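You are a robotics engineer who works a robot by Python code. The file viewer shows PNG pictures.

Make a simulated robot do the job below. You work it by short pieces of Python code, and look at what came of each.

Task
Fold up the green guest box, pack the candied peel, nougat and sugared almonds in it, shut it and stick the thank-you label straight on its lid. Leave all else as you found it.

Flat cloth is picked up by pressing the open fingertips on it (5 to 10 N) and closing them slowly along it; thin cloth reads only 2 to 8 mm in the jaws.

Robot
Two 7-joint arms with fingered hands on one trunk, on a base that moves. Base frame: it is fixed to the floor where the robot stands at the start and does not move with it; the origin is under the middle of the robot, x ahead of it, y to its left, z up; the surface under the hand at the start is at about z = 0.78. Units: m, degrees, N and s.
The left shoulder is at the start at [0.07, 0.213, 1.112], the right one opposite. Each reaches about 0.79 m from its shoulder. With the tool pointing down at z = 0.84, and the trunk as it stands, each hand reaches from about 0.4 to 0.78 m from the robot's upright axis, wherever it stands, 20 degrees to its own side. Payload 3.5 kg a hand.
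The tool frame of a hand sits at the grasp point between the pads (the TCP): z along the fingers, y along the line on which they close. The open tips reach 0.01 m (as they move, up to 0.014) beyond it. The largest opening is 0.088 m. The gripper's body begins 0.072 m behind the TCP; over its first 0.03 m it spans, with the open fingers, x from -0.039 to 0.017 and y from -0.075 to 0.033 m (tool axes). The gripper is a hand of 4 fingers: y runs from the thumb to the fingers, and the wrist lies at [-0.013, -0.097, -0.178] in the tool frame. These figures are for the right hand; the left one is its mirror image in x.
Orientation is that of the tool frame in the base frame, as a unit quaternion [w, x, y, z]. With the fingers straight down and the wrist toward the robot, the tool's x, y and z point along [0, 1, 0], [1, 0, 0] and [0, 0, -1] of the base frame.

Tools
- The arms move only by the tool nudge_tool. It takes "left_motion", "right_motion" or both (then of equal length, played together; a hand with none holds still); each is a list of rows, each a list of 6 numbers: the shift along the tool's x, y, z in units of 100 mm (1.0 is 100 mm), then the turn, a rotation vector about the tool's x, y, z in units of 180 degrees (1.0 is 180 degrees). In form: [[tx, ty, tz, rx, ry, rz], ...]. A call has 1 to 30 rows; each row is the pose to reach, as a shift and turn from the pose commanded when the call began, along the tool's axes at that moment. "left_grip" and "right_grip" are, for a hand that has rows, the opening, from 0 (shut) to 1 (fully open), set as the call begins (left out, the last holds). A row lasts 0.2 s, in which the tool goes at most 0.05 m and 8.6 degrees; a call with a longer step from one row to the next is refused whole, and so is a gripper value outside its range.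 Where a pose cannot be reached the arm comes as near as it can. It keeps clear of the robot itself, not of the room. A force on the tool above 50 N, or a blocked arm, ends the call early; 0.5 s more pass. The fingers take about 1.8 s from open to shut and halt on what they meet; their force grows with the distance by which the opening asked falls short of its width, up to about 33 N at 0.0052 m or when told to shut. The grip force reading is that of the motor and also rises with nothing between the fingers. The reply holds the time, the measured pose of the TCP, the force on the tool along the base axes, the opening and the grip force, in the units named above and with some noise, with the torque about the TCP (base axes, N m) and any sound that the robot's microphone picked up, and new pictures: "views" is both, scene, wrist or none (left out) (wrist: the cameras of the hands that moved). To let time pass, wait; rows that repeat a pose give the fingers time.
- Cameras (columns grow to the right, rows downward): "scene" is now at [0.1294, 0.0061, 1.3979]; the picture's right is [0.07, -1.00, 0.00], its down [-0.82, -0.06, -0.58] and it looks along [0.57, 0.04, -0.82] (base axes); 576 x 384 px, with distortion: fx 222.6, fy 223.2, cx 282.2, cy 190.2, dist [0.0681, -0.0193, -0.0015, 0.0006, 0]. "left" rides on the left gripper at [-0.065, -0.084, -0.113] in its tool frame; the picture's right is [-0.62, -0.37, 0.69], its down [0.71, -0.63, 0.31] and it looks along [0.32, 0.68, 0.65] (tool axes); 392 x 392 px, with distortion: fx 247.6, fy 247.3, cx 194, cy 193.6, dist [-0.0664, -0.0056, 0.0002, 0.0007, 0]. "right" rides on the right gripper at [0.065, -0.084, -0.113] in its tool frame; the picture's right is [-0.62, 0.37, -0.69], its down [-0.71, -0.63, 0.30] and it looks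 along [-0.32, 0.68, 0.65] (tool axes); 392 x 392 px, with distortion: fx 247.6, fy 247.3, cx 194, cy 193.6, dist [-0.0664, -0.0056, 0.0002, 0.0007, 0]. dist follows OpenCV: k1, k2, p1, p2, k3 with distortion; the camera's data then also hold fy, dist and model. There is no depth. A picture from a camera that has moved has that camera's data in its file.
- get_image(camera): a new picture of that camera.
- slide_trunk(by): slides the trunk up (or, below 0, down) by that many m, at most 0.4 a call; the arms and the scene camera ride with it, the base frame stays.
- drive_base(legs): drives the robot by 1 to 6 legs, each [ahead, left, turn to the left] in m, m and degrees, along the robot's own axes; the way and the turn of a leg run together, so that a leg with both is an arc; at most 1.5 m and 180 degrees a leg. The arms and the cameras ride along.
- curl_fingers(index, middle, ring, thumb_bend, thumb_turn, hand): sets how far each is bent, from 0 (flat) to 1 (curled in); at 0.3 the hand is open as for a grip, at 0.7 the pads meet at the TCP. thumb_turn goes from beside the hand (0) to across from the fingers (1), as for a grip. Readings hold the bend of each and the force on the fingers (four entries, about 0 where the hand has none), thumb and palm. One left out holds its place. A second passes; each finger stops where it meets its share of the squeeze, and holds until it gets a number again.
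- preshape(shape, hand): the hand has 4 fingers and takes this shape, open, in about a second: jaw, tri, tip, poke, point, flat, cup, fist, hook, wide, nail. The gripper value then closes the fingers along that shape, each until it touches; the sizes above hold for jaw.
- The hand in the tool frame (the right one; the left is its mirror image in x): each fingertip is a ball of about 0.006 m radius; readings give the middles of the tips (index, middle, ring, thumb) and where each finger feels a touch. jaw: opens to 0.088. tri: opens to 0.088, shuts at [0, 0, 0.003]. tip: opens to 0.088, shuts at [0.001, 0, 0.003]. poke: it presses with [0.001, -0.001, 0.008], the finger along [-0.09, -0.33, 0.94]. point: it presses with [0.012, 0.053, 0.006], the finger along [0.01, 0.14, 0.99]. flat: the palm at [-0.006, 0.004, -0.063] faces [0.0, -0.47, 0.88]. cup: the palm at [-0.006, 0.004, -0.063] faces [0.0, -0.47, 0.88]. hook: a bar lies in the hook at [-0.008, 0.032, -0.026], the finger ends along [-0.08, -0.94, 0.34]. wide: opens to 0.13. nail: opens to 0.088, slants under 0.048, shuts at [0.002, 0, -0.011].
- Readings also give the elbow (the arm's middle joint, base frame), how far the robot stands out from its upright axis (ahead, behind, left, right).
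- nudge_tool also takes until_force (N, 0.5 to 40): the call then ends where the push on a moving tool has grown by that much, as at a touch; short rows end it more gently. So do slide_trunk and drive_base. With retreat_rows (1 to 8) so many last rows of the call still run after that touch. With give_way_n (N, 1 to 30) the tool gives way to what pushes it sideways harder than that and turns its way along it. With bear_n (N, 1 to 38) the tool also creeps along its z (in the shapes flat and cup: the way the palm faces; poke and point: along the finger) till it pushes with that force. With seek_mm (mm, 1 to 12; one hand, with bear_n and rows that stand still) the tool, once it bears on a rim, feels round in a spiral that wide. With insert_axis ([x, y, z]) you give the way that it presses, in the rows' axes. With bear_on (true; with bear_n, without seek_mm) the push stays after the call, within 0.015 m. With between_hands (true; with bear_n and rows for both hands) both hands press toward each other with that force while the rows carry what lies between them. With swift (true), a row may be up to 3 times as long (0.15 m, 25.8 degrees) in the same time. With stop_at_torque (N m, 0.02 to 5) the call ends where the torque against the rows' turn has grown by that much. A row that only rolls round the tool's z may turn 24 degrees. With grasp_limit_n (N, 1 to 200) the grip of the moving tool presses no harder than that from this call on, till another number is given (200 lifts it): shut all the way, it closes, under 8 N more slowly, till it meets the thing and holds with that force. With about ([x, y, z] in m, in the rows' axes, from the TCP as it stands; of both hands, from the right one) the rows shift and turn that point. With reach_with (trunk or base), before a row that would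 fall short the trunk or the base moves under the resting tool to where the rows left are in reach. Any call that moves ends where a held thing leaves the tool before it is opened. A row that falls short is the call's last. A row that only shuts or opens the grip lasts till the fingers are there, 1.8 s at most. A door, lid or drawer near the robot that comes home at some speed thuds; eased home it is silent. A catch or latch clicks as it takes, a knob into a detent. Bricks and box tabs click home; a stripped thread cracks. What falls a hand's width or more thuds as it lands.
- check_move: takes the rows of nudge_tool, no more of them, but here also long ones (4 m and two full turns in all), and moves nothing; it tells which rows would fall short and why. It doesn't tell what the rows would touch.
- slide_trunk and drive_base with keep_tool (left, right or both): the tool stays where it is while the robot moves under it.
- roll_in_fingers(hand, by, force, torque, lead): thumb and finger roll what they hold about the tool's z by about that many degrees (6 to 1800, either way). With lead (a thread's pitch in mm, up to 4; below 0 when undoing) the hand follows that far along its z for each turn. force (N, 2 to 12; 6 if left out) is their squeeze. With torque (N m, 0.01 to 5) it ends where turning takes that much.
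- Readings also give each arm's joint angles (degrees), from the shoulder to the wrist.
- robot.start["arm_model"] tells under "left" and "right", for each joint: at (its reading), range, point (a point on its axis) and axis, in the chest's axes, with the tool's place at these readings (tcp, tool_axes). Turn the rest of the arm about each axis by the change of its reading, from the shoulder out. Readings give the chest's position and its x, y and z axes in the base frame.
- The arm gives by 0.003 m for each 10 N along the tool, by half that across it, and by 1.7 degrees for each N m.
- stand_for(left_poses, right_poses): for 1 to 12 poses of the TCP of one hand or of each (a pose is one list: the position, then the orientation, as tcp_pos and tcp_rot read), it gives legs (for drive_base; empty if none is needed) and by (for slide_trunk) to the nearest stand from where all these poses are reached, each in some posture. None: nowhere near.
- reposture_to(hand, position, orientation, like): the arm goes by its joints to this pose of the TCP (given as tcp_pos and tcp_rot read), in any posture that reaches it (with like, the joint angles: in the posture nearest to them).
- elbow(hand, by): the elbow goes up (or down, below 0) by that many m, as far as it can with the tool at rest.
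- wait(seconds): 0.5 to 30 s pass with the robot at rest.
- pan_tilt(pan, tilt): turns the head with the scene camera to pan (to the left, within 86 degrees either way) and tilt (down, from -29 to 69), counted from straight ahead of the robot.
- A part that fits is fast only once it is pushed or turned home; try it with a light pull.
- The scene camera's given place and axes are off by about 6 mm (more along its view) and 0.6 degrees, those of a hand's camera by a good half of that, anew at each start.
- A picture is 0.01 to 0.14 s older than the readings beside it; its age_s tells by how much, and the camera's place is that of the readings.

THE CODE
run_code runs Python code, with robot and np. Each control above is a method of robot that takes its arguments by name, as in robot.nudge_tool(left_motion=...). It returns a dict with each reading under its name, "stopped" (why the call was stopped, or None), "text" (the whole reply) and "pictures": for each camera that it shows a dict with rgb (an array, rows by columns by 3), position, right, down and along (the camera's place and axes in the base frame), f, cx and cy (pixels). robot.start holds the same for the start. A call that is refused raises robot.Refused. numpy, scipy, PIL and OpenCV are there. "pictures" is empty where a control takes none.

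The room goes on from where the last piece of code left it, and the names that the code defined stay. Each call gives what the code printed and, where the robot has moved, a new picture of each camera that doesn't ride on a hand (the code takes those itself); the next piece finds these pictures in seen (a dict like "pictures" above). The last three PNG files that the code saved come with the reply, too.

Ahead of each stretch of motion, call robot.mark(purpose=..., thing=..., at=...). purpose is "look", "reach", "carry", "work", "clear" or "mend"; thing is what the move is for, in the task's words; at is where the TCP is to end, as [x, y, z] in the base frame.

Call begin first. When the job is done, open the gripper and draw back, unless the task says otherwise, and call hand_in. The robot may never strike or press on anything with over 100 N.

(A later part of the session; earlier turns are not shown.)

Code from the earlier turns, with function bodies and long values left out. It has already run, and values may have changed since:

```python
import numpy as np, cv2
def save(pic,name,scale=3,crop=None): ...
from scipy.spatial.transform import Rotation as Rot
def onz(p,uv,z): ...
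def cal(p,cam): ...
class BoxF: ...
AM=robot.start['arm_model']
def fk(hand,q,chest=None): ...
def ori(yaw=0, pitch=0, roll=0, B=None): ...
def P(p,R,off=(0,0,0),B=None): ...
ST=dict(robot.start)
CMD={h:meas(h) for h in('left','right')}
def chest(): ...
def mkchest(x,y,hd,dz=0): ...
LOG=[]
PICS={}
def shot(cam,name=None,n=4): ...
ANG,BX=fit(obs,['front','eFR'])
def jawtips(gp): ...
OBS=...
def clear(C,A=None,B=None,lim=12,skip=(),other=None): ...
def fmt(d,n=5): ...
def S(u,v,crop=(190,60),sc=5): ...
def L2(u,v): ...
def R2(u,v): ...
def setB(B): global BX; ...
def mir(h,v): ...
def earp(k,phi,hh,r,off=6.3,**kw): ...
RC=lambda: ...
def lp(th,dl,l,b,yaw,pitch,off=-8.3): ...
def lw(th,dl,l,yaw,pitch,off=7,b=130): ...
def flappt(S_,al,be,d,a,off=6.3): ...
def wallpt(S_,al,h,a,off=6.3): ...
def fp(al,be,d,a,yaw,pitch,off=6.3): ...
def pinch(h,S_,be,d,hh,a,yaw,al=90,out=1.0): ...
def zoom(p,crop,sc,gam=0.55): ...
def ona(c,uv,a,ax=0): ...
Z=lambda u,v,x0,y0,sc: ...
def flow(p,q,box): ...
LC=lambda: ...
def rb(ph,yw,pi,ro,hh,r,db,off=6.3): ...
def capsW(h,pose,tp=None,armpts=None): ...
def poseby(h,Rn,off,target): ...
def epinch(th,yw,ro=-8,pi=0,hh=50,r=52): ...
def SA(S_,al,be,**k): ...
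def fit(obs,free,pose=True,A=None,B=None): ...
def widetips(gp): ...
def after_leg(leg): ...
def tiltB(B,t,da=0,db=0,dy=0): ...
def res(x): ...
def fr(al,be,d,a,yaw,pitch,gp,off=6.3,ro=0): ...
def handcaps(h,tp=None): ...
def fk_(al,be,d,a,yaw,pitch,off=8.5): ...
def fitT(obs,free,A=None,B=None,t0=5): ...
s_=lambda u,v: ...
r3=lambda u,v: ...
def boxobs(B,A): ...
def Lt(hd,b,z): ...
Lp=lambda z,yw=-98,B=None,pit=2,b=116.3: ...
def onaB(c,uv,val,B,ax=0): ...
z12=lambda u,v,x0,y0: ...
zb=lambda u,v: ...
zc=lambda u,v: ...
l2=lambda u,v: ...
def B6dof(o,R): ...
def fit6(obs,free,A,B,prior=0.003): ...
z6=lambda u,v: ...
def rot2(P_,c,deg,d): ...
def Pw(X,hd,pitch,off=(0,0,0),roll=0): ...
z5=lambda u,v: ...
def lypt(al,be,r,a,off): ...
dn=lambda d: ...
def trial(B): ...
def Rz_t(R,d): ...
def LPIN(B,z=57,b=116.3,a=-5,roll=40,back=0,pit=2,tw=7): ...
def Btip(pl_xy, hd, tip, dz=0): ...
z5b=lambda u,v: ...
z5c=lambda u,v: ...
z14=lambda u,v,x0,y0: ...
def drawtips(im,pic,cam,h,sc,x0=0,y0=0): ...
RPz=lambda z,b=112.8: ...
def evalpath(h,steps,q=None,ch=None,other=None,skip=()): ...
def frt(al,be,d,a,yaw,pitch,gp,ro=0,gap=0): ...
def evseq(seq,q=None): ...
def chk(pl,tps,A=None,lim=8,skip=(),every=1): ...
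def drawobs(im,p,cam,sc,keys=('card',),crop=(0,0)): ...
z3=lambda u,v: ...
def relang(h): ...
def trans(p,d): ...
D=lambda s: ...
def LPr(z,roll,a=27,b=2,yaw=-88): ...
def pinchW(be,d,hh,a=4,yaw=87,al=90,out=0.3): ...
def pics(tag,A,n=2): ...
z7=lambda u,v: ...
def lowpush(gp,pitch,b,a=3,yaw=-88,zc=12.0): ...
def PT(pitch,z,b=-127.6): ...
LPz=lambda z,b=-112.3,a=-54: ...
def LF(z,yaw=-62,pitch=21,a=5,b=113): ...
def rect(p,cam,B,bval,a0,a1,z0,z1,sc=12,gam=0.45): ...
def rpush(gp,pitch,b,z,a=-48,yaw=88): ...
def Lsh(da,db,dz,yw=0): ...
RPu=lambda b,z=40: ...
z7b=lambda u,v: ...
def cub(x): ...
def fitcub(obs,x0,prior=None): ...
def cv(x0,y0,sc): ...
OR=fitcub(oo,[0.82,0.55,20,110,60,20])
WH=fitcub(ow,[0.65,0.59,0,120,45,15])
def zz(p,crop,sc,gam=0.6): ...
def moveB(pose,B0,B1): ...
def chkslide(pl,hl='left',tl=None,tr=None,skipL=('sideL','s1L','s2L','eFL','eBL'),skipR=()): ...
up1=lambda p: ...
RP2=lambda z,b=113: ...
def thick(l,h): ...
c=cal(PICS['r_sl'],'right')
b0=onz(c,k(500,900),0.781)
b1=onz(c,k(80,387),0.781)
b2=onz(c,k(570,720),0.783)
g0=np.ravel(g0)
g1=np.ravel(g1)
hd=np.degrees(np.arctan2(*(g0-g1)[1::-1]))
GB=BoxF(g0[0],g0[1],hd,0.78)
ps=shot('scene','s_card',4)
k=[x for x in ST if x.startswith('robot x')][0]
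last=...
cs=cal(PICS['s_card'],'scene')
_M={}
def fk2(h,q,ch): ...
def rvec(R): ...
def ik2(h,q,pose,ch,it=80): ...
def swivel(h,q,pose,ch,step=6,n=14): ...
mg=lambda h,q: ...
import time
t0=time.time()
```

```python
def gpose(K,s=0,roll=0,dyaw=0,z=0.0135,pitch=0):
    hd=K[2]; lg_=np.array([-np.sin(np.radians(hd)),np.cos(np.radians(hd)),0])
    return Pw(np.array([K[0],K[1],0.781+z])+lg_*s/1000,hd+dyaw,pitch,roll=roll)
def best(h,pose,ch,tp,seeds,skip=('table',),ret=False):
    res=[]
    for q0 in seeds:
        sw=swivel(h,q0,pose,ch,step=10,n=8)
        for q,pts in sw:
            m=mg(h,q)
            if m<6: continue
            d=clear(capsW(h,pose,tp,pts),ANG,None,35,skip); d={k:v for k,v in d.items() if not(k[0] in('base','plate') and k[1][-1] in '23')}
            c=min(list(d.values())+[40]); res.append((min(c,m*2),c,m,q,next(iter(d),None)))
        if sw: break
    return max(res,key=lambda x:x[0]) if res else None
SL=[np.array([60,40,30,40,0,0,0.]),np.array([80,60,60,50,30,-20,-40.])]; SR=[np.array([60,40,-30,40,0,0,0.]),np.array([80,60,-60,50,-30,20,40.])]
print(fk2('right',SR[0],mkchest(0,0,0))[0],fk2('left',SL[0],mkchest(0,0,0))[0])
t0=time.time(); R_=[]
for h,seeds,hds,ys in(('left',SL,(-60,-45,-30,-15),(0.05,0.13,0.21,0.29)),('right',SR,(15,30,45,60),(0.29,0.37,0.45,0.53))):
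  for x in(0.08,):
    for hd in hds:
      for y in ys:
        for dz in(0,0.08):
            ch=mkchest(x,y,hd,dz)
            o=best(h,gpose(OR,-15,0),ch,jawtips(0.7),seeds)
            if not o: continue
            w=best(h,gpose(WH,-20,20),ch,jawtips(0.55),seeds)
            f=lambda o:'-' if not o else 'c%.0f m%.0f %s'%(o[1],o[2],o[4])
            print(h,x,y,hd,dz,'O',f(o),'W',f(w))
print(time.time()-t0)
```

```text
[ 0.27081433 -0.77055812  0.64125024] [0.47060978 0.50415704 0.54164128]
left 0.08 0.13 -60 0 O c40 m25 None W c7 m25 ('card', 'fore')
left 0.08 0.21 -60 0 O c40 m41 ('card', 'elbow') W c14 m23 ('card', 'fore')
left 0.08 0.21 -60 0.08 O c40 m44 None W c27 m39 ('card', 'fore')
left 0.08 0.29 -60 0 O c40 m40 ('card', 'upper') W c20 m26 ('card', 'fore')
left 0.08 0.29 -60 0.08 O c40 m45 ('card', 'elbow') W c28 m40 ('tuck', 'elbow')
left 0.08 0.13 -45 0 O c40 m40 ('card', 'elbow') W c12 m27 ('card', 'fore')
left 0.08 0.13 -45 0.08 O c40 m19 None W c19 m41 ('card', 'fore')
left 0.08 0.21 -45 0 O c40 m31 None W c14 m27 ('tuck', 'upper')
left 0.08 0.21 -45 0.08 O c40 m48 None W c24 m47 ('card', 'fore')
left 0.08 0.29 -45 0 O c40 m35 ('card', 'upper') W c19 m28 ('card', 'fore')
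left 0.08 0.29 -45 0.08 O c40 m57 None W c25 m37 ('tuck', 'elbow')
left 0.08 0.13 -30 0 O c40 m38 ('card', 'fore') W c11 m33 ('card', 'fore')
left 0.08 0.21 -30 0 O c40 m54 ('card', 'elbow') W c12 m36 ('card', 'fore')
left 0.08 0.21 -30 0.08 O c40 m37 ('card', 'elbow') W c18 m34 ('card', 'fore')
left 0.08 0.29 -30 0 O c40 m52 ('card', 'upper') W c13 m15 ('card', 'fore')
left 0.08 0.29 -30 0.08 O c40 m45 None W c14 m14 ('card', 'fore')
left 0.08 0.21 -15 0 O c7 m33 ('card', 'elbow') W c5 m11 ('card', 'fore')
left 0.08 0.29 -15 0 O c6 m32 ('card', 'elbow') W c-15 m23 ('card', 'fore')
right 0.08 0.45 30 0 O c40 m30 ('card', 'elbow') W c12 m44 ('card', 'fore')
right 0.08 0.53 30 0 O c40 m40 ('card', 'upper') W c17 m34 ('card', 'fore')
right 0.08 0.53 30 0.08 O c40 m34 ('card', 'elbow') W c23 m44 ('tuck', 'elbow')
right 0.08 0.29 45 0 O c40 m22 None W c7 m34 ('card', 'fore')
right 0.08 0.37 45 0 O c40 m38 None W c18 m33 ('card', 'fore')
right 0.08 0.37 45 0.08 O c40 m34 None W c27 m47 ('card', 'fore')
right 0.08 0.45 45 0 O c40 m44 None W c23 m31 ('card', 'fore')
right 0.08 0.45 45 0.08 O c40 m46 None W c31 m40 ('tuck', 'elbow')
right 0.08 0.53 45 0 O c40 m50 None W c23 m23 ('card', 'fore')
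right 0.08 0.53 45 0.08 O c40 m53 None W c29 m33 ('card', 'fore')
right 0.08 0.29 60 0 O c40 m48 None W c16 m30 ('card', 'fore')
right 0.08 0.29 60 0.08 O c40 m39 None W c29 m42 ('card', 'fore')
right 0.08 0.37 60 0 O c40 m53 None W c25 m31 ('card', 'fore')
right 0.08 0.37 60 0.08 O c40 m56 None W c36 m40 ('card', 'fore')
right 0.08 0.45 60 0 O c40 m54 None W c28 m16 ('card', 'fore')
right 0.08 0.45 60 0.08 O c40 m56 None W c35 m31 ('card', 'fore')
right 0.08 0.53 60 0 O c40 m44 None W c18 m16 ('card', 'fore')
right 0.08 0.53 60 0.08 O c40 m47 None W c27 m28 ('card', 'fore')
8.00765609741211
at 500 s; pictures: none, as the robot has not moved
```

```python
def interp(p0,p1,n):
    rv=Rot.from_matrix(p1[1]@p0[1].T).as_rotvec()
    return [(p0[0]+(p1[0]-p0[0])*s,Rot.from_rotvec(rv*s).as_matrix()@p0[1]) for s in np.arange(1,n+1)/n]
def follow(h,q,poses,ch,tp,n=4,skip=('table',),cur=None,lim=40,A=None):
    out=[]
    for nm,p1 in poses:
        worst=(99,None); mm=999; em=0; ym=9
        for p in (interp(cur,p1,n) if cur else [p1]):
            q,e,pts=ik2(h,q,p,ch); d=clear(capsW(h,p,tp,pts),A or ANG,None,lim,skip); d={k:v for k,v in d.items() if not(k[0] in('base','plate') and k[1][-1] in '23')}
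            for k,v in d.items():
                if v<worst[0]: worst=(v,k)
            mm=min(mm,mg(h,q)); em=max(em,e); ym=min(ym,pts[3:6,1].min())
        cur=p1; out.append((nm,worst,mm,em,ym,q.copy(),pts[3].copy()))
    return q,out
def drv(h,q,pose,x0,x1,n=10):
    mm=999; em=0; ym=9
    for s in np.linspace(0,1,n+1)[1:]:
        x=np.array(x0)*(1-s)+np.array(x1)*s; ch=mkchest(*x); q,e,pts=ik2(h,q,pose,ch); mm=min(mm,mg(h,q)); em=max(em,e); ym=min(ym,pts[3:6,1].min())
    return q,mm,em,ym
upz=lambda p,z:(p[0]+[0,0,z],p[1])
LH=Pw([0.42,0.34,0.93],-60,0)
def lpath(rollW=20,sW=-20):
    GO=gpose(OR,-10,0); GW=gpose(WH,sW,rollW)
    gap=Pw([0.56,0.39,0.97],-20,0); PO=P([-8,-60,16],ori(-90,0)); PW=P([sW,0,16],ori(-90,0,-rollW*-1))
    return [('gap',gap),('ovO',upz(GO,0.06)),('O',GO),('upO',upz(GO,0.06)),('gap',gap),('mid',Pw([0.44,0.30,0.97],-75,0)),('ovB',upz(PO,0.11)),('PO',PO),('up',upz(PO,0.11)),('mid',Pw([0.44,0.30,0.97],-75,0)),('gap',Pw([0.58,0.41,0.96],-20,0,roll=rollW/2)),('w0',(GW[0]+[0.01,-0.08,0.07],GW[1])),('ovW',upz(GW,0.03)),('W',GW),('upW',(GW[0]+[0.01,-0.1,0.08],GW[1])),('gap',Pw([0.58,0.41,0.96],-20,0,roll=rollW)),('mid',Pw([0.44,0.30,0.97],-75,0,roll=rollW)),('ovB',upz(PW,0.11)),('PW',PW)]
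x0=[-0.013,0.2385,16,0.008]
q0,o=follow('left',np.array(ST['left_joint angles']),[('a',upz(CMD['left'],0.05)),('h',LH)],chest(),jawtips(0.7),cur=CMD['left']); print([(x[0],x[1],round(x[2])) for x in o])
for x1 in([0.07,0.21,-45,0.1],[0.07,0.27,-45,0.1],[0.07,0.27,-35,0.1],[0.07,0.27,-55,0.1],[0.07,0.33,-55,0.1],[0.07,0.27,-45,0.14]):
    q,mm,em,ym=drv('left',q0,LH,x0,x0[:3]+x1[3:]); q,mm,em,ym=drv('left',q,LH,x0[:3]+x1[3:],x1)
    q,o=follow('left',q,lpath(),mkchest(*x1),jawtips(0.7),cur=LH)
    print(x1,'drive mg%.0f e%.3f'%(mm,em)); print('   ',' | '.join('%s %.0f %s m%.0f%s'%(x[0],x[1][0],'/'.join(x[1][1] or ''),x[2],' E%.3f'%x[3] if x[3]>1e-3 else '') for x in o if x[1][0]<22 or x[2]<15 or x[0] in 'OW'))
```

```text
[('a', (18.0, ('sideL', 'th2')), 18), ('h', (23.7, ('s1L', 'mid3')), 28)]
[0.07, 0.21, -45, 0.1] drive mg0 e0.066
    gap 29 wingL/idx1 m0 E0.049 | O 54 card/elbow m36 | gap 34 card/wrist m3 | mid 10 wingL/idx2 m0 E0.063 | ovB 30 tuck/fore m0 E0.070 | PO -9 tuck/fore m11 | up -8 tuck/fore m8 | mid 99  m0 E0.065 | gap 12 wingL/idx2 m0 E0.045 | w0 15 card/fore1 m10 | ovW -24 card/fore m34 | W -36 card/fore m36 | upW -22 card/fore m32 | gap 31 card/fore1 m0 E0.002 | mid 10 wingL/idx2 m0 E0.164 | ovB 44 card/fore1 m0 E0.162 | PW 17 front/palm m0 E0.032
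[0.07, 0.27, -45, 0.1] drive mg0 e0.112
    gap 27 card/fore1 m0 E0.096 | ovO 34 card/wrist m13 | O 37 card/elbow m43 | gap 34 card/wrist m0 E0.018 | mid 10 wingL/idx2 m0 E0.088 | ovB 32 tuck/fore1 m0 E0.068 | PO -12 tuck/fore m19 | up -11 tuck/fore m16 | mid 99  m0 E0.078 | gap 12 wingL/idx2 m0 E0.070 | w0 15 card/fore1 m6 | ovW -19 card/fore m32 | W -32 card/fore m38 | upW -17 card/fore m27 | gap 30 card/fore1 m0 E0.021 | mid 10 wingL/idx2 m0 E0.179 | ovB 99  m0 E0.159 | PW 17 front/palm m2
[0.07, 0.27, -35, 0.1] drive mg0 e0.092
    gap 28 card/fore1 m0 E0.075 | O 33 card/elbow m36 | gap 34 card/wrist m0 | mid 10 wingL/idx2 m0 E0.057 | ovB 35 tuck/fore1 m0 E0.032 | PO -3 tuck/fore m27 | up -0 tuck/fore m24 | mid 99  m0 E0.055 | gap 12 wingL/idx2 m0 E0.047 | w0 15 card/fore1 m9 | ovW -27 card/fore m34 | W -40 card/fore m42 | upW -19 card/fore m23 | gap 30 card/fore1 m0 | mid 10 wingL/idx2 m0 E0.133 | ovB 99  m0 E0.119 | PW 17 front/palm m9
[0.07, 0.27, -55, 0.1] drive mg0 e0.106
    gap 29 wingL/idx1 m0 E0.090 | ovO 34 card/wrist m12 | O 99  m49 | gap 34 card/wrist m0 E0.020 | mid 10 wingL/idx2 m0 E0.105 | ovB 28 tuck/fore m0 E0.098 | PO -17 tuck/fore m12 | up -16 tuck/fore m9 | mid 38 tuck/fore1 m0 E0.101 | gap 12 wingL/idx2 m0 E0.088 | w0 16 card/fore1 m5 | ovW -20 card/fore m26 | W -31 card/fore m28 | upW -16 card/fore m27 | gap 31 card/fore1 m0 E0.032 | mid 10 wingL/idx2 m0 E0.199 | ovB 26 card/fore1 m0 E0.215 | PW 17 front/palm m0 E0.025
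[0.07, 0.33, -55, 0.1] drive mg0 e0.151
    gap 15 card/fore1 m0 E0.134 | ovO 34 card/wrist m8 | O 99  m45 | gap 34 card/wrist m0 E0.049 | mid 10 wingL/idx2 m0 E0.119 | ovB 30 tuck/fore m0 E0.080 | PO -17 tuck/fore m21 | up -16 tuck/fore m19 | mid 99  m0 E0.102 | gap 12 wingL/idx2 m0 E0.098 | w0 15 card/fore1 m2 | ovW -6 card/fore m28 | W -15 card/fore m34 | upW 0 card/fore m23 | gap 30 card/fore1 m0 E0.042 | mid 10 wingL/idx2 m0 E0.166 | ovB 99  m0 E0.154 | PW 17 front/palm m4
[0.07, 0.27, -45, 0.14] drive mg0 e0.071
    gap 29 wingL/idx1 m0 E0.059 | O 50 card/elbow m33 | gap 34 card/wrist m0 | mid 10 wingL/idx2 m0 E0.066 | ovB 28 tuck/fore m0 E0.043 | PO -9 tuck/fore m24 | up -9 tuck/fore m21 | mid 99  m0 E0.063 | gap 12 wingL/idx2 m0 E0.052 | w0 15 card/fore1 m10 | ovW -16 card/fore m37 | W -24 card/fore m46 | upW -11 card/fore m34 | gap 30 card/fore1 m1 | mid 10 wingL/idx2 m0 E0.158 | ovB 53 card/fore m0 E0.125 | PW 17 front/palm m8
at 500 s; pictures: none, as the robot has not moved
```

```python
def lpath2(dyW=20,rollW=12,sW=-25,zt=0.885,yg=0.372):
    GO=gpose(OR,-10,0); GW=gpose(WH,sW,rollW,dyW)
    gap=Pw([0.58,yg,zt],-15,0); mid=Pw([0.47,yg-0.04,zt],-45,0); mid2=Pw([0.44,0.20,zt+0.005],-80,0)
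    PO=P([-8,-60,16],ori(-90,0)); PW=P([sW*0.6,0,16],ori(-90,0,rollW))
    w0=(GW[0]+[0.025,-0.09,0.05],GW[1]); far=Pw([0.69,0.41,zt],10,0)
    return [('mid',mid),('gap',gap),('far',far),('ovO',upz(GO,0.05)),('O',GO),('upO',upz(GO,0.05)),('far',far),('gap',gap),('mid',mid),('mid2',mid2),('ovB',upz(PO,0.07)),('PO',PO),('up',upz(PO,0.07)),('mid2',mid2),('mid',mid),('gap',gap),('far',far),('w0',w0),('ovW',upz(GW,0.025)),('W',GW),('upW',w0),('far',far),('gap',gap),('mid',mid),('mid2',mid2),('ovB',upz(PW,0.08)),('PW',PW)]
LH=Pw([0.455,0.27,0.885],-75,0)
q0,o=follow('left',np.array(ST['left_joint angles']),[('a',upz(CMD['left'],0.045)),('h',LH)],chest(),jawtips(0.7),cur=CMD['left']); print([(x[0],x[1],round(x[2])) for x in o])
def trystand(x1,path,pr=True):
    q,mm,em,ym=drv('left',q0,LH,x0,x0[:3]+x1[3:],4); q,mm,em,ym=drv('left',q,LH,x0[:3]+x1[3:],x1,6)
    q,o=follow('left',q,path,mkchest(*x1),jawtips(0.7),cur=LH,n=3)
    if pr: print(x1,'drive mg%.0f e%.3f'%(mm,em)); print('   ',' | '.join('%s %.0f %s m%.0f%s'%(x[0],x[1][0],'/'.join(x[1][1] or ''),x[2],' E%.3f'%x[3] if x[3]>1e-3 else '') for x in o if x[1][0]<15 or x[2]<10 or x[0] in 'OW'))
    return o
path=lpath2()
for x1 in([0.0,0.17,-45,0.0],[0.03,0.17,-45,0.04],[0.06,0.17,-35,0.04],[0.03,0.25,-45,0.06],[0.0,0.22,-60,0.04],[0.08,0.2,-25,0.04],[0.06,0.12,-45,0.06]): o=trystand(x1,path)
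for x in o: print(x[0],x[5].round(),x[6].round(2))
```

```text
[('a', (17.3, ('sideL', 'th1')), 18), ('h', (12.5, ('s1L', 'mid3')), 22)]
[0.0, 0.17, -45, 0.0] drive mg4 e0.000
    mid 14 wingL/ring1 m4 | gap 7 wingL/idx1 m4 | far -4 card/fore m4 | ovO -22 card/fore m12 E0.014 | O 20 card/fore m11 E0.024 | far 42 card/fore m2 | gap 22 wingL/cam m2 | mid 7 wingL/idx1 m2 | mid2 17 s1L/idx3 m1 | ovB 8 s2R/mid3 m2 | PO 0 s2R/ring1 m13 | up 0 s2R/ring1 m11 | mid2 19 s1L/th3 m1 | mid 17 s1L/idx3 m1 | gap 7 wingL/idx1 m1 | far 22 wingL/cam m1 | w0 53 card/fore m1 | ovW -11 card/fore m1 | W -23 card/fore m1 | upW -2 card/fore m1 | far 99  m1 | gap 22 wingL/cam m1 | mid 7 wingL/idx1 m1 | mid2 17 s1L/idx3 m1 | ovB 27 s2L/th3 m0 E0.014 | PW 28 front/cam m0
[0.03, 0.17, -45, 0.04] drive mg3 e0.000
    mid 14 wingL/ring1 m0 | gap 7 wingL/idx1 m1 | far -20 card/fore m1 | ovO -42 card/fore m0 E0.035 | O -51 card/fore m0 E0.060 | upO -40 card/fore m0 E0.053 | far -44 card/fore m0 | gap -7 card/fore m0 | mid 7 wingL/idx1 m0 | mid2 17 s1L/idx3 m0 E0.012 | ovB 2 card/elbow m0 E0.036 | PO 0 s2R/ring1 m0 E0.043 | up 0 s2R/ring1 m0 E0.043 | mid2 19 s1L/th3 m0 E0.017 | mid 17 s1L/idx3 m0 E0.017 | gap 7 wingL/idx1 m0 | far 22 wingL/cam m0 | w0 99  m0 | ovW -1 card/fore m0 | W -12 card/fore m0 | upW 8 card/fore m0 | far 99  m0 | gap 22 wingL/cam m0 | mid 7 wingL/idx1 m0 | mid2 17 s1L/idx3 m0 E0.017 | ovB 27 s2L/th3 m0 E0.034 | PW 28 front/cam m0 E0.012
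[0.06, 0.17, -35, 0.04] drive mg0 e0.005
    mid 14 wingL/ring1 m0 E0.020 | gap 7 wingL/idx1 m1 | O 15 card/elbow m18 | mid 7 wingL/idx1 m0 E0.020 | mid2 17 s1L/idx3 m0 E0.035 | ovB 8 s2R/mid3 m0 E0.008 | PO 0 s2R/ring1 m12 | up 0 s2R/ring1 m10 | mid2 19 s1L/th3 m0 E0.027 | mid 17 s1L/idx3 m0 E0.034 | gap 7 wingL/idx1 m1 | w0 13 card/fore m21 | ovW -24 card/fore m27 | W -42 card/fore m40 | upW -21 card/fore m21 | mid 7 wingL/idx1 m0 E0.021 | mid2 17 s1L/idx3 m0 E0.035 | ovB 27 s2L/th3 m0 E0.033 | PW 28 front/cam m0 E0.009
[0.03, 0.25, -45, 0.06] drive mg1 e0.000
    mid 14 wingL/ring1 m0 E0.022 | gap 7 wingL/idx1 m1 | O 6 card/elbow m22 | mid 7 wingL/idx1 m0 E0.023 | mid2 17 s1L/idx3 m0 E0.024 | ovB 8 s2R/mid3 m6 | PO 0 s2R/ring1 m22 | up 0 s2R/ring1 m20 | mid2 19 s1L/th3 m1 | mid 17 s1L/idx3 m0 E0.024 | gap 7 wingL/idx1 m1 | ovW -14 card/fore m26 | W -30 card/fore m38 | upW -10 card/fore m19 | mid 7 wingL/idx1 m0 E0.024 | mid2 17 s1L/idx3 m0 E0.025 | ovB 27 s2L/th3 m1 | PW 26 card/elbow m7
[0.0, 0.22, -60, 0.04] drive mg0 e0.000
    mid 14 wingL/ring1 m0 | gap 7 wingL/idx1 m0 | far 7 card/fore m6 | ovO -6 card/fore m1 E0.021 | O 14 card/fore m0 E0.033 | upO 21 card/fore m0 E0.029 | far -12 card/fore m12 | gap 8 card/fore m0 | mid 7 wingL/idx1 m0 | mid2 17 s1L/idx3 m0 E0.002 | ovB 8 s2R/mid3 m2 | PO 0 s2R/ring1 m12 | up 0 s2R/ring1 m10 | mid2 19 s1L/th3 m0 E0.001 | mid 17 s1L/idx3 m0 | gap 7 wingL/idx1 m0 | far 7 card/fore m6 | w0 -16 card/fore m16 | ovW -39 card/fore m11 | W -48 card/fore m11 | upW -47 card/fore m13 | far -12 card/fore m13 | gap 10 card/fore m0 | mid 7 wingL/idx1 m0 | mid2 17 s1L/idx3 m0 E0.002 | ovB 27 s2L/th3 m0 E0.018 | PW 28 front/cam m0
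[0.08, 0.2, -25, 0.04] drive mg0 e0.010
    mid 14 wingL/ring1 m0 E0.041 | gap 7 wingL/idx1 m0 E0.012 | O 1 card/elbow m33 | upO 13 card/elbow m36 | gap 22 wingL/cam m10 | mid 7 wingL/idx1 m0 E0.041 | mid2 17 s1L/idx3 m0 E0.041 | ovB 8 s2R/mid3 m4 | PO 0 s2R/ring1 m21 | up 0 s2R/ring1 m19 | mid2 19 s1L/th3 m0 E0.008 | mid 17 s1L/idx3 m0 E0.040 | gap 7 wingL/idx1 m0 E0.012 | ovW -20 card/fore m22 | W -33 card/fore m33 | upW -11 card/fore m19 | gap 22 wingL/cam m10 | mid 7 wingL/idx1 m0 E0.041 | mid2 17 s1L/idx3 m0 E0.041 | ovB 27 s2L/th3 m0 E0.003 | PW 28 front/cam m5
[0.06, 0.12, -45, 0.06] drive mg0 e0.000
    mid 14 wingL/ring1 m0 | gap 7 wingL/idx1 m0 | far -9 card/fore m4 | ovO -29 card/fore m0 E0.020 | O -7 card/fore m0 E0.039 | upO -3 card/fore m0 E0.032 | far -31 card/fore m4 | gap 2 card/fore m0 | mid 7 wingL/idx1 m0 | mid2 17 s1L/idx3 m0 E0.019 | ovB 8 s2R/mid3 m0 E0.020 | PO 0 s2R/ring1 m4 | up 0 s2R/ring1 m2 | mid2 19 s1L/th3 m0 E0.020 | mid 17 s1L/idx3 m0 E0.008 | gap 7 wingL/idx1 m0 | far -9 card/fore m4 | w0 -31 card/fore m6 | ovW -51 card/fore m7 | W -48 card/fore m6 | upW -52 card/fore m6 | far -27 card/fore m1 | gap -0 card/fore m0 | mid 7 wingL/idx1 m0 | mid2 17 s1L/idx3 m0 E0.019 | ovB 27 s2L/th3 m0 E0.055 | PW 28 front/cam m0 E0.035
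mid [  56.  147.   67.  138.    6.   -5. -110.] [0.25 0.49 1.29]
gap [112. 146.  79. 124.  64.  18. -89.] [0.24 0.5  1.08]
far [144. 133.  72.  99.  79.  44. -80.] [0.35 0.46 1.02]
ovO [170. 104.  18.  31.  41.  20. -89.] [0.47 0.42 1.1 ]
O [170. 110.  16.  29.  34.  19. -93.] [0.46 0.41 1.07]
upO [170. 104.  17.  30.  41.  19. -89.] [0.47 0.42 1.1 ]
far [145. 133.  72.  99.  80.  44. -81.] [0.36 0.46 1.02]
gap [121. 147.  80. 123.  72.  20. -91.] [0.25 0.49 1.05]
mid [  56.  147.   67.  138.    6.   -5. -110.] [0.25 0.49 1.29]
mid2 [ 126.  142.   69.  144.   81.   -4. -115.] [0.28 0.49 1.04]
ovB [ 166.  125.   17.  143.   79.   16. -101.] [0.42 0.41 1.01]
PO [ 161.  142.   16.  131.   79.   26. -124.] [0.36 0.39 0.95]
up [ 167.  127.   17.  142.   82.   16. -101.] [0.42 0.4  1.  ]
mid2 [ 128.  142.   69.  144.   83.   -4. -115.] [0.28 0.48 1.03]
mid [  56.  147.   67.  138.    6.   -5. -110.] [0.25 0.49 1.29]
gap [112. 146.  79. 124.  64.  18. -89.] [0.24 0.5  1.08]
far [144. 133.  72.  99.  79.  44. -80.] [0.35 0.46 1.02]
w0 [ 150.  139.   69.   91.   65.   62. -100.] [0.34 0.44 0.99]
ovW [ 137.  140.   74.   80.   50.   46. -115.] [0.31 0.47 1.01]
W [ 137.  141.   69.   77.   44.   44. -117.] [0.31 0.47 1.01]
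upW [ 151.  139.   70.   91.   65.   63. -101.] [0.34 0.44 0.99]
far [150. 135.  72.  98.  83.  48. -83.] [0.36 0.45 1.01]
gap [121. 147.  80. 123.  72.  20. -91.] [0.25 0.49 1.05]
mid [  56.  147.   67.  138.    6.   -5. -110.] [0.25 0.49 1.29]
mid2 [ 126.  142.   69.  144.   81.   -4. -115.] [0.28 0.49 1.04]
ovB [ 122.  125.   48.  144.   59.   16. -120.] [0.35 0.49 1.07]
PW [ 118.  121.   23.  141.   29.   26. -144.] [0.36 0.49 1.08]
at 500 s; pictures: none, as the robot has not moved
```

```python
def handonly(h,pose,tp,skip=('table',)):
    d=clear(capsW(h,pose,tp),ANG,None,25,skip); return {k:v for k,v in d.items() if not(k[0] in('base','plate') and k[1][-1] in '23')}
for pit in(0,-5,-10,5):
    for b in(-70,-62,-55,-48,48,55,62):
        print(pit,b,fmt(handonly('right',P([-5,b,16.5],ori(90,pit)),jawtips(0.68)),2),end=' ;; ')
    print()
```

```text
0 -70 s2R/th2:-3 s2R/th3:-2 ;; 0 -62 s2R/th2:5 s2R/th3:6 ;; 0 -55 s2R/th2:12 s2R/th3:14 ;; 0 -48 s2R/th2:19 s2R/th3:20 ;; 0 48 s2L/ring1:12 s2L/idx1:14 ;; 0 55 s2L/ring1:5 s2L/idx1:7 ;; 0 62 s2L/ring1:-2 s2L/idx1:-0 ;; 
-5 -70 s2R/th2:-2 s2R/th3:-2 ;; -5 -62 s2R/th2:6 s2R/th3:6 ;; -5 -55 s2R/th2:13 s2R/th3:13 ;; -5 -48 s2R/th2:20 s2R/th3:20 ;; -5 48 s2L/ring1:10 s2L/idx1:11 ;; -5 55 s2L/ring1:3 s2L/idx1:4 ;; -5 62 s2L/ring1:-4 s2L/idx1:-3 ;; 
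-10 -70 s2R/th3:-2 s2R/th2:-1 ;; -10 -62 s2R/th3:6 s2R/th2:7 ;; -10 -55 s2R/th3:13 s2R/th2:14 ;; -10 -48 s2R/th3:20 s2R/th2:21 ;; -10 48 s2L/ring1:7 s2L/idx1:9 ;; -10 55 s2L/ring1:0 s2L/idx1:2 ;; -10 62 s2L/ring1:-7 s2L/idx1:-5 ;; 
5 -70 s2R/th2:-4 s2R/th1:-1 ;; 5 -62 s2R/th2:4 s2R/th1:7 ;; 5 -55 s2R/th2:11 s2R/th1:14 ;; 5 -48 s2R/th2:18 s2R/th1:21 ;; 5 48 s2L/ring1:15 s2L/ring2:16 ;; 5 55 s2L/ring1:8 s2L/ring2:8 ;; 5 62 s2L/ring1:1 s2L/ring2:2 ;;
at 500 s; pictures: none, as the robot has not moved
```

```python
def flt(d): return {k:v for k,v in d.items() if not(k[0] in('base','plate') and k[1][-1] in '23') and not(k[0]=='table' and k[1][-1] in '23' )}
def seqsim(steps,x,qs,tps,A=None,pr=True,thr=20,n=4):
    # steps: (name,'arm',{h:pose}) or (name,'drive',[x,y,hd,dz]) ride-along, or (name,'keep',[...]) tools kept
    qs={h:np.array(q,float) for h,q in qs.items()}; x=np.array(x,float); out=[]; A=A or ANG
    cur={h:fk2(h,qs[h],mkchest(*x))[:2] for h in qs}
    for nm,kind,arg in steps:
        w={h:[99,None,999,0,9] for h in qs}
        paths={h:interp(cur[h],arg[h],n) for h in arg} if kind=='arm' else {}
        for i in range(n):
            xi=x if kind=='arm' else x+(np.array(arg)-x)*(i+1)/n; ch=mkchest(*xi); C={}
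            for h in qs:
                e=0
                if h in paths: qs[h],e,_=ik2(h,qs[h],paths[h][i],ch)
                elif kind=='keep': qs[h],e,_=ik2(h,qs[h],cur[h],ch)
                elif kind=='arm' and h=='left' and i>0: C[h]=Cl; continue
                p,R,pts,_=fk2(h,qs[h],ch); C[h]=capsW(h,(p,R),tps[h],pts)
                if h=='left': Cl=C[h]
                d=flt(clear(C[h],A,None,30,(),C.get('left') if h=='right' else None))
                for k,v in d.items():
                    if v<w[h][0]: w[h][:2]=v,k
                w[h][2]=min(w[h][2],mg(h,qs[h])); w[h][3]=max(w[h][3],e); w[h][4]=min(w[h][4],pts[3:6,1].min())
        if kind!='arm': x=np.array(arg,float)
        cur={h:fk2(h,qs[h],mkchest(*x))[:2] for h in qs}
        out.append((nm,w,{h:q.copy() for h,q in qs.items()},cur))
    if pr: print('   '+' | '.join('%s.%s %.0f %s m%.0f%s'%(nm,h[0],v[0],'/'.join(v[1] or ''),v[2],' E%.3f'%v[3] if v[3]>1e-3 else '') for nm,w,_,_ in out for h,v in w.items() if v[0]<thr or v[2]<10 or v[3]>1e-3))
    return out
def rob2w(x,p): c,s=np.cos(np.radians(x[2])),np.sin(np.radians(x[2])); return np.array([x[0]+c*p[0]-s*p[1],x[1]+s*p[0]+c*p[1],p[2]])
def ride(pose,xa,xb):
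    Rz=Rot.from_euler('z',xb[2]-xa[2],degrees=True).as_matrix(); return (np.array([xb[0],xb[1],xb[3]])+Rz@(pose[0]-np.array([xa[0],xa[1],xa[3]])),Rz@pose[1])
QS={h:ST[h+'_joint angles'] for h in('left','right')}
def mkseq(F,back=0.2,yg=0.385,zt=0.895,rollW=8,dyW=12,sW=-15):
    Bk=[F[0]-back,F[1],F[2],F[3]]; GO=gpose(OR,-8,0); GW=gpose(WH,sW,rollW,dyW)
    ent=Pw([0.45,yg,zt],25,0); ent2=Pw([0.45,yg,zt],25,0,roll=rollW)
    r0=ride(ent,Bk,x0); l0=Pw(rob2w(x0,[0.38,0.2,0.93]),x0[2]-50,10)
    PO=P([-5,52,16],ori(90,0)); PW=P([sW*0.0-3,-10,16],ori(90,0,rollW)); w0=(GW[0]+[0.02,-0.08,0.05],GW[1])
    th=lambda p:ride(p,Bk,F)
    return [('lift','arm',{'right':upz(CMD['right'],0.035)}),('lift2','arm',{'left':upz(CMD['left'],0.05),'right':r0}),('park','arm',{'left':l0}),('side','drive',Bk),('fwd','drive',F),
      ('ovO','arm',{'right':upz(GO,0.05)}),('O','arm',{'right':GO}),('upO','arm',{'right':upz(GO,0.05)}),('gap','arm',{'right':th(ent)}),('back','drive',Bk),
      ('m','arm',{'right':Pw([0.44,0.28,zt],60,0)}),('ovB','arm',{'right':upz(PO,0.09)}),('PO','arm',{'right':PO}),('up','arm',{'right':upz(PO,0.09)}),('m','arm',{'right':Pw([0.44,0.28,zt],60,0)}),('ent','arm',{'right':ent2}),('fwd','drive',F),
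      ('w0','arm',{'right':w0}),('ovW','arm',{'right':upz(GW,0.025)}),('W','arm',{'right':GW}),('w0','arm',{'right':w0}),('gap','arm',{'right':th(ent2)}),('back','drive',Bk),
      ('m','arm',{'right':Pw([0.44,0.28,zt],60,0,roll=rollW)}),('ovB','arm',{'right':upz(PW,0.09)}),('PW','arm',{'right':PW})]
TP={'left':jawtips(0.5),'right':jawtips(0.68)}
for F in([0.08,0.52,30,0.008],[0.08,0.58,25,0.008],[0.07,0.50,40,0.008],[0.08,0.52,35,0.07],[0.08,0.6,30,0.07]):
    print(F); o=seqsim(mkseq(F),x0,QS,TP)
for nm,w,q,c in o: print(nm,q['right'].round(),c['right'][0].round(3))
```

```text
[0.08, 0.52, 30, 0.008]
   lift.l 7 sideL/th1 m18 | lift.r 10 other palm/ring1 m14 | lift2.l 11 sideL/th2 m18 | lift2.r -14 wingR/palm m11 | park.l 99  m5 | park.r -14 wingR/palm m21 | side.l 99  m5 | side.r -11 lid/palm m21 | fwd.l 99  m5 | ovO.l 99  m5 | O.l 99  m5 | upO.l 99  m5 | gap.l 99  m5 | back.l 99  m5 | m.l 99  m5 | ovB.l 99  m5 | ovB.r 16 s1L/mid3 m21 | PO.l 99  m5 | PO.r 8 s2L/ring1 m22 | up.l 99  m5 | up.r 8 s2L/ring1 m20 | m.l 99  m5 | m.r 16 s1L/mid3 m20 | ent.l 99  m5 | fwd.l 99  m5 | w0.l 99  m5 | ovW.l 99  m5 | ovW.r -3 card/fore m20 | W.l 99  m5 | W.r -10 card/fore m20 | w0.l 99  m5 | w0.r 3 card/fore m23 | gap.l 99  m5 | back.l 99  m5 | m.l 99  m5 | ovB.l 99  m5 | ovB.r 7 tuck/fore1 m21 | PW.l 99  m5 | PW.r 1 lid/fore1 m25
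[0.08, 0.58, 25, 0.008]
   lift.l 7 sideL/th1 m18 | lift.r 10 other palm/ring1 m14 | lift2.l 11 sideL/th2 m18 | lift2.r -14 wingR/palm m12 | park.l 99  m5 | park.r -14 wingR/palm m26 | side.l 99  m5 | side.r -14 lid/palm m26 | fwd.l 99  m5 | ovO.l 99  m5 | O.l 99  m5 | upO.l 99  m5 | gap.l 99  m5 | back.l 99  m5 | m.l 99  m5 | ovB.l 99  m5 | ovB.r 16 s1L/mid3 m23 | PO.l 99  m5 | PO.r 8 s2L/ring1 m35 | up.l 99  m5 | up.r 8 s2L/ring1 m33 | m.l 99  m5 | m.r 16 s1L/mid3 m20 | ent.l 99  m5 | fwd.l 99  m5 | w0.l 99  m5 | ovW.l 99  m5 | ovW.r 0 card/fore m24 | W.l 99  m5 | W.r -6 card/fore m24 | w0.l 99  m5 | w0.r 5 card/fore m26 | gap.l 99  m5 | back.l 99  m5 | m.l 99  m5 | ovB.l 99  m5 | ovB.r 16 tuck/fore1 m10 E0.008 | PW.l 99  m5 | PW.r 16 tuck/fore1 m10 E0.019
[0.07, 0.5, 40, 0.008]
   lift.l 7 sideL/th1 m18 | lift.r 10 other palm/ring1 m14 | lift2.l 11 sideL/th2 m18 | lift2.r 17 wingR/ring1 m8 | park.l 99  m5 | side.l 99  m5 | side.r -1 wingR/ring1 m18 | fwd.l 99  m5 | ovO.l 99  m5 | O.l 99  m5 | upO.l 99  m5 | gap.l 99  m5 | back.l 99  m5 | m.l 99  m5 | ovB.l 99  m5 | ovB.r 16 s1L/mid3 m9 | PO.l 99  m5 | PO.r 8 s2L/ring1 m11 | up.l 99  m5 | up.r 8 s2L/ring1 m8 | m.l 99  m5 | m.r 16 s1L/mid3 m13 | ent.l 99  m5 | fwd.l 99  m5 | w0.l 99  m5 | ovW.l 99  m5 | ovW.r 0 card/fore m28 | W.l 99  m5 | W.r -6 card/fore m29 | w0.l 99  m5 | w0.r 7 card/fore m28 | gap.l 99  m5 | back.l 99  m5 | m.l 99  m5 | ovB.l 99  m5 | ovB.r 7 tuck/fore1 m0 E0.006 | PW.l 99  m5 | PW.r 2 lid/fore1 m0
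[0.08, 0.52, 35, 0.07]
   lift.l 7 sideL/th1 m18 | lift.r 10 other palm/ring1 m14 | lift2.l 11 sideL/th2 m18 | lift2.r -7 s1R/mid2 m10 | park.l 99  m5 | park.r 17 wingR/palm m22 | side.l 99  m5 | side.r -10 lid/ring1 m22 | fwd.l 99  m5 | ovO.l 99  m5 | O.l 99  m5 | upO.l 99  m5 | gap.l 99  m5 | back.l 99  m5 | m.l 99  m5 | ovB.l 99  m5 | ovB.r 16 s1L/mid3 m17 | PO.l 99  m5 | PO.r 8 s2L/ring1 m21 | up.l 99  m5 | up.r 8 s2L/ring1 m16 | m.l 99  m5 | m.r 16 s1L/mid3 m15 | ent.l 99  m5 | fwd.l 99  m5 | w0.l 99  m5 | ovW.l 99  m5 | ovW.r 7 card/fore m31 | W.l 99  m5 | W.r 2 card/fore m31 | w0.l 99  m5 | w0.r 15 card/fore m33 | gap.l 99  m5 | back.l 99  m5 | m.l 99  m5 | ovB.l 99  m5 | ovB.r 7 tuck/fore1 m15 | PW.l 99  m5 | PW.r 3 lid/fore1 m10 E0.005
[0.08, 0.6, 30, 0.07]
   lift.l 7 sideL/th1 m18 | lift.r 10 other palm/ring1 m14 | lift2.l 11 sideL/th2 m18 | lift2.r -3 sideR/idx2 m12 | park.l 99  m5 | side.l 99  m5 | side.r -10 wingR/ring1 m29 | fwd.l 99  m5 | ovO.l 99  m5 | O.l 99  m5 | upO.l 99  m5 | gap.l 99  m5 | back.l 99  m5 | m.l 99  m5 | ovB.l 99  m5 | ovB.r 16 s1L/mid3 m21 | PO.l 99  m5 | PO.r 8 s2L/ring1 m19 | up.l 99  m5 | up.r 9 s2L/ring1 m30 | m.l 99  m5 | m.r 16 s1L/mid3 m12 | ent.l 99  m5 | fwd.l 99  m5 | w0.l 99  m5 | ovW.l 99  m5 | ovW.r 15 card/fore m34 | W.l 99  m5 | W.r 14 card/fore m36 | w0.l 99  m5 | gap.l 99  m5 | gap.r 28 tuck/fore m7 | back.l 99  m5 | back.r 22 wingL/ring_ m7 | m.l 99  m5 | m.r 24 s1L/th3 m7 | ovB.l 99  m5 | ovB.r 18 s1L/mid3 m8 E0.024 | PW.l 99  m5 | PW.r 99  m8 E0.042
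lift [135.  16. -14. 130. -52.   0. -86.] [0.397 0.227 0.892]
lift2 [137.  34. -46. 115. -38.  13. -46.] [ 0.488 -0.108  0.833]
park [137.  34. -46. 115. -38.  13. -46.] [ 0.488 -0.108  0.833]
side [137.  34. -46. 115. -38.  13. -46.] [0.45  0.385 0.895]
fwd [137.  34. -46. 115. -38.  13. -46.] [0.65  0.385 0.895]
ovO [102.  25. -11.  57. -21.  -9. -17.] [0.835 0.556 0.845]
O [ 92.  25.  -7.  48. -22.  -8. -16.] [0.835 0.556 0.795]
upO [102.  25. -11.  57. -21.  -9. -17.] [0.835 0.556 0.844]
gap [138.  35. -45. 115. -37.  13. -46.] [0.65  0.385 0.895]
back [138.  35. -45. 115. -37.  13. -46.] [0.45  0.385 0.895]
m [137.  54. -57.  84. -59. -25. -71.] [0.44  0.28  0.895]
ovB [ 122.   81.  -12.   40.  -33.  -81. -103.] [0.446 0.178 0.886]
PO [  50.   73.   65.   21.    2.  -84. -136.] [0.446 0.178 0.796]
up [ 134.   80.  -21.   44.  -21.  -80. -113.] [0.446 0.178 0.886]
m [158.  60. -56.  89. -33. -34. -85.] [0.44  0.28  0.895]
ent [159.  54. -42. 112. -16.  -0. -55.] [0.45  0.385 0.895]
fwd [159.  54. -42. 112. -16.  -0. -55.] [0.65  0.385 0.895]
w0 [127.  55.   5. 110.   7.  23. -34.] [0.681 0.509 0.845]
ovW [114.  42.  17. 109.  13.  31. -20.] [0.661 0.589 0.82 ]
W [109.  41.  18. 106.   9.  32. -21.] [0.661 0.589 0.794]
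w0 [127.  55.   4. 110.   7.  23. -34.] [0.681 0.509 0.845]
gap [163.  56. -42. 112. -12.  -0. -57.] [0.65  0.385 0.895]
back [163.  56. -42. 112. -12.  -0. -57.] [0.45  0.385 0.895]
m [162.  65. -51.  82. -25. -46. -83.] [0.44  0.28  0.895]
ovB [  66.   75.   46.   10.    3. -100. -132.] [0.438 0.13  0.892]
PW [  44.   71.   67.   10.    3.  -90. -136.] [0.431 0.141 0.811]
at 500 s; pictures: none, as the robot has not moved
```

```python
qn=np.array([109,41,18,106,9,32,-21.])
def swtab(h,pose,x,tp,q0):
    ch=mkchest(*x); rows=[]
    for q,pts in swivel(h,q0,pose,ch,step=9,n=9):
        d=flt(clear(capsW(h,pose,tp,pts),ANG,None,60,('table','plate'))); k=next(iter(d),('',''))
        rows.append((pts[3,1],pts[3,2],min(list(d.values())+[75]),k,mg(h,q)))
    return sorted(rows)
for (s,rl,dy) in((-25,5,12),(-30,5,25)):
  GW=gpose(WH,s,rl,dy); print(s,rl,dy)
  for x in([0.08,0.52,35,0.07],[0.08,0.45,35,0.07],[0.08,0.52,35,0.14],[0.08,0.45,20,0.1],[0.08,0.38,35,0.1],[0.0,0.45,25,0.1]):
    print(x,' '.join('(y%.2f z%.2f c%.0f%s m%.0f)'%(a,b,c,k[0][:1],m) for a,b,c,k,m in swtab('right',GW,x,jawtips(0.6),qn)[::2] if m>8))
```

```text
-25 5 12
[0.08, 0.52, 35, 0.07] (y0.28 z1.08 c-1t m38) (y0.29 z1.11 c15t m41) (y0.31 z1.14 c25c m42) (y0.33 z1.17 c22c m41) (y0.37 z1.21 c17c m41) (y0.43 z1.24 c10c m40) (y0.50 z1.26 c1c m33) (y0.57 z1.24 c-10c m15)
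[0.08, 0.45, 35, 0.07] (y0.27 z1.05 c-11t m32) (y0.28 z1.09 c-2t m34) (y0.30 z1.12 c26c m37) (y0.32 z1.16 c20c m42) (y0.36 z1.20 c11c m49) (y0.41 z1.23 c2c m41) (y0.47 z1.25 c-9c m26) (y0.53 z1.24 c-21c m10)
[0.08, 0.52, 35, 0.14] (y0.29 z1.11 c24c m41) (y0.30 z1.14 c23c m52) (y0.32 z1.17 c23c m52) (y0.35 z1.20 c22c m52) (y0.39 z1.23 c18c m52) (y0.45 z1.25 c12c m48) (y0.51 z1.26 c3c m32) (y0.57 z1.25 c-10c m16)
[0.08, 0.45, 20, 0.1] (y0.28 z1.03 c23w m30) (y0.28 z1.07 c22c m44) (y0.30 z1.11 c14c m42) (y0.32 z1.15 c7c m38) (y0.35 z1.18 c-0c m32) (y0.39 z1.21 c-11c m22) (y0.43 z1.23 c-20c m11)
[0.08, 0.38, 35, 0.1] (y0.27 z1.05 c-6t m30) (y0.28 z1.08 c-3t m40) (y0.30 z1.12 c24c m39) (y0.32 z1.15 c16c m42) (y0.35 z1.19 c5c m40) (y0.39 z1.22 c-7c m31) (y0.43 z1.23 c-18c m19)
[0.0, 0.45, 25, 0.1] (y0.32 z1.07 c2c m33) (y0.32 z1.10 c-8c m44) (y0.34 z1.12 c-16c m42) (y0.35 z1.15 c-23c m39) (y0.37 z1.17 c-28c m34) (y0.40 z1.18 c-34c m27) (y0.43 z1.19 c-37c m20) (y0.46 z1.19 c-41c m11)
-30 5 25
[0.08, 0.52, 35, 0.07] (y0.26 z1.10 c-9t m42) (y0.27 z1.12 c8t m42) (y0.28 z1.15 c25g m42) (y0.31 z1.18 c25g m41) (y0.35 z1.21 c25g m41) (y0.41 z1.25 c25g m41) (y0.49 z1.26 c23c m36) (y0.56 z1.24 c13c m18)
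[0.08, 0.45, 35, 0.07] (y0.25 z1.07 c-32t m40) (y0.26 z1.10 c-17t m45) (y0.28 z1.13 c16t m50) (y0.30 z1.17 c25g m49) (y0.34 z1.21 c25g m49) (y0.39 z1.24 c23c m44) (y0.46 z1.25 c15c m28) (y0.52 z1.24 c3c m12)
[0.08, 0.52, 35, 0.14] (y0.27 z1.13 c21t m47) (y0.29 z1.15 c25g m53) (y0.30 z1.18 c25g m52) (y0.33 z1.20 c25g m52) (y0.37 z1.23 c25g m52) (y0.43 z1.25 c25g m50) (y0.50 z1.26 c25c m35) (y0.56 z1.24 c14c m19)
[0.08, 0.45, 20, 0.1] (y0.26 z1.05 c17w m33) (y0.27 z1.08 c11t m48) (y0.28 z1.12 c22t m46) (y0.30 z1.16 c24c m42) (y0.33 z1.19 c16c m35) (y0.37 z1.22 c9c m25) (y0.42 z1.23 c1c m14)
[0.08, 0.38, 35, 0.1] (y0.25 z1.06 c-26t m35) (y0.26 z1.09 c-20t m47) (y0.27 z1.13 c12t m49) (y0.30 z1.16 c25g m52) (y0.33 z1.20 c24c m44) (y0.37 z1.22 c15c m34) (y0.42 z1.24 c6c m22) (y0.46 z1.23 c-5c m9)
[0.0, 0.45, 25, 0.1] (y0.31 z1.08 c19c m37) (y0.31 z1.10 c12c m47) (y0.32 z1.13 c4c m46) (y0.33 z1.15 c-3c m42) (y0.36 z1.17 c-10c m37) (y0.38 z1.19 c-15c m31) (y0.41 z1.19 c-20c m23) (y0.44 z1.19 c-25c m15)
at 500 s; pictures: none, as the robot has not moved
```

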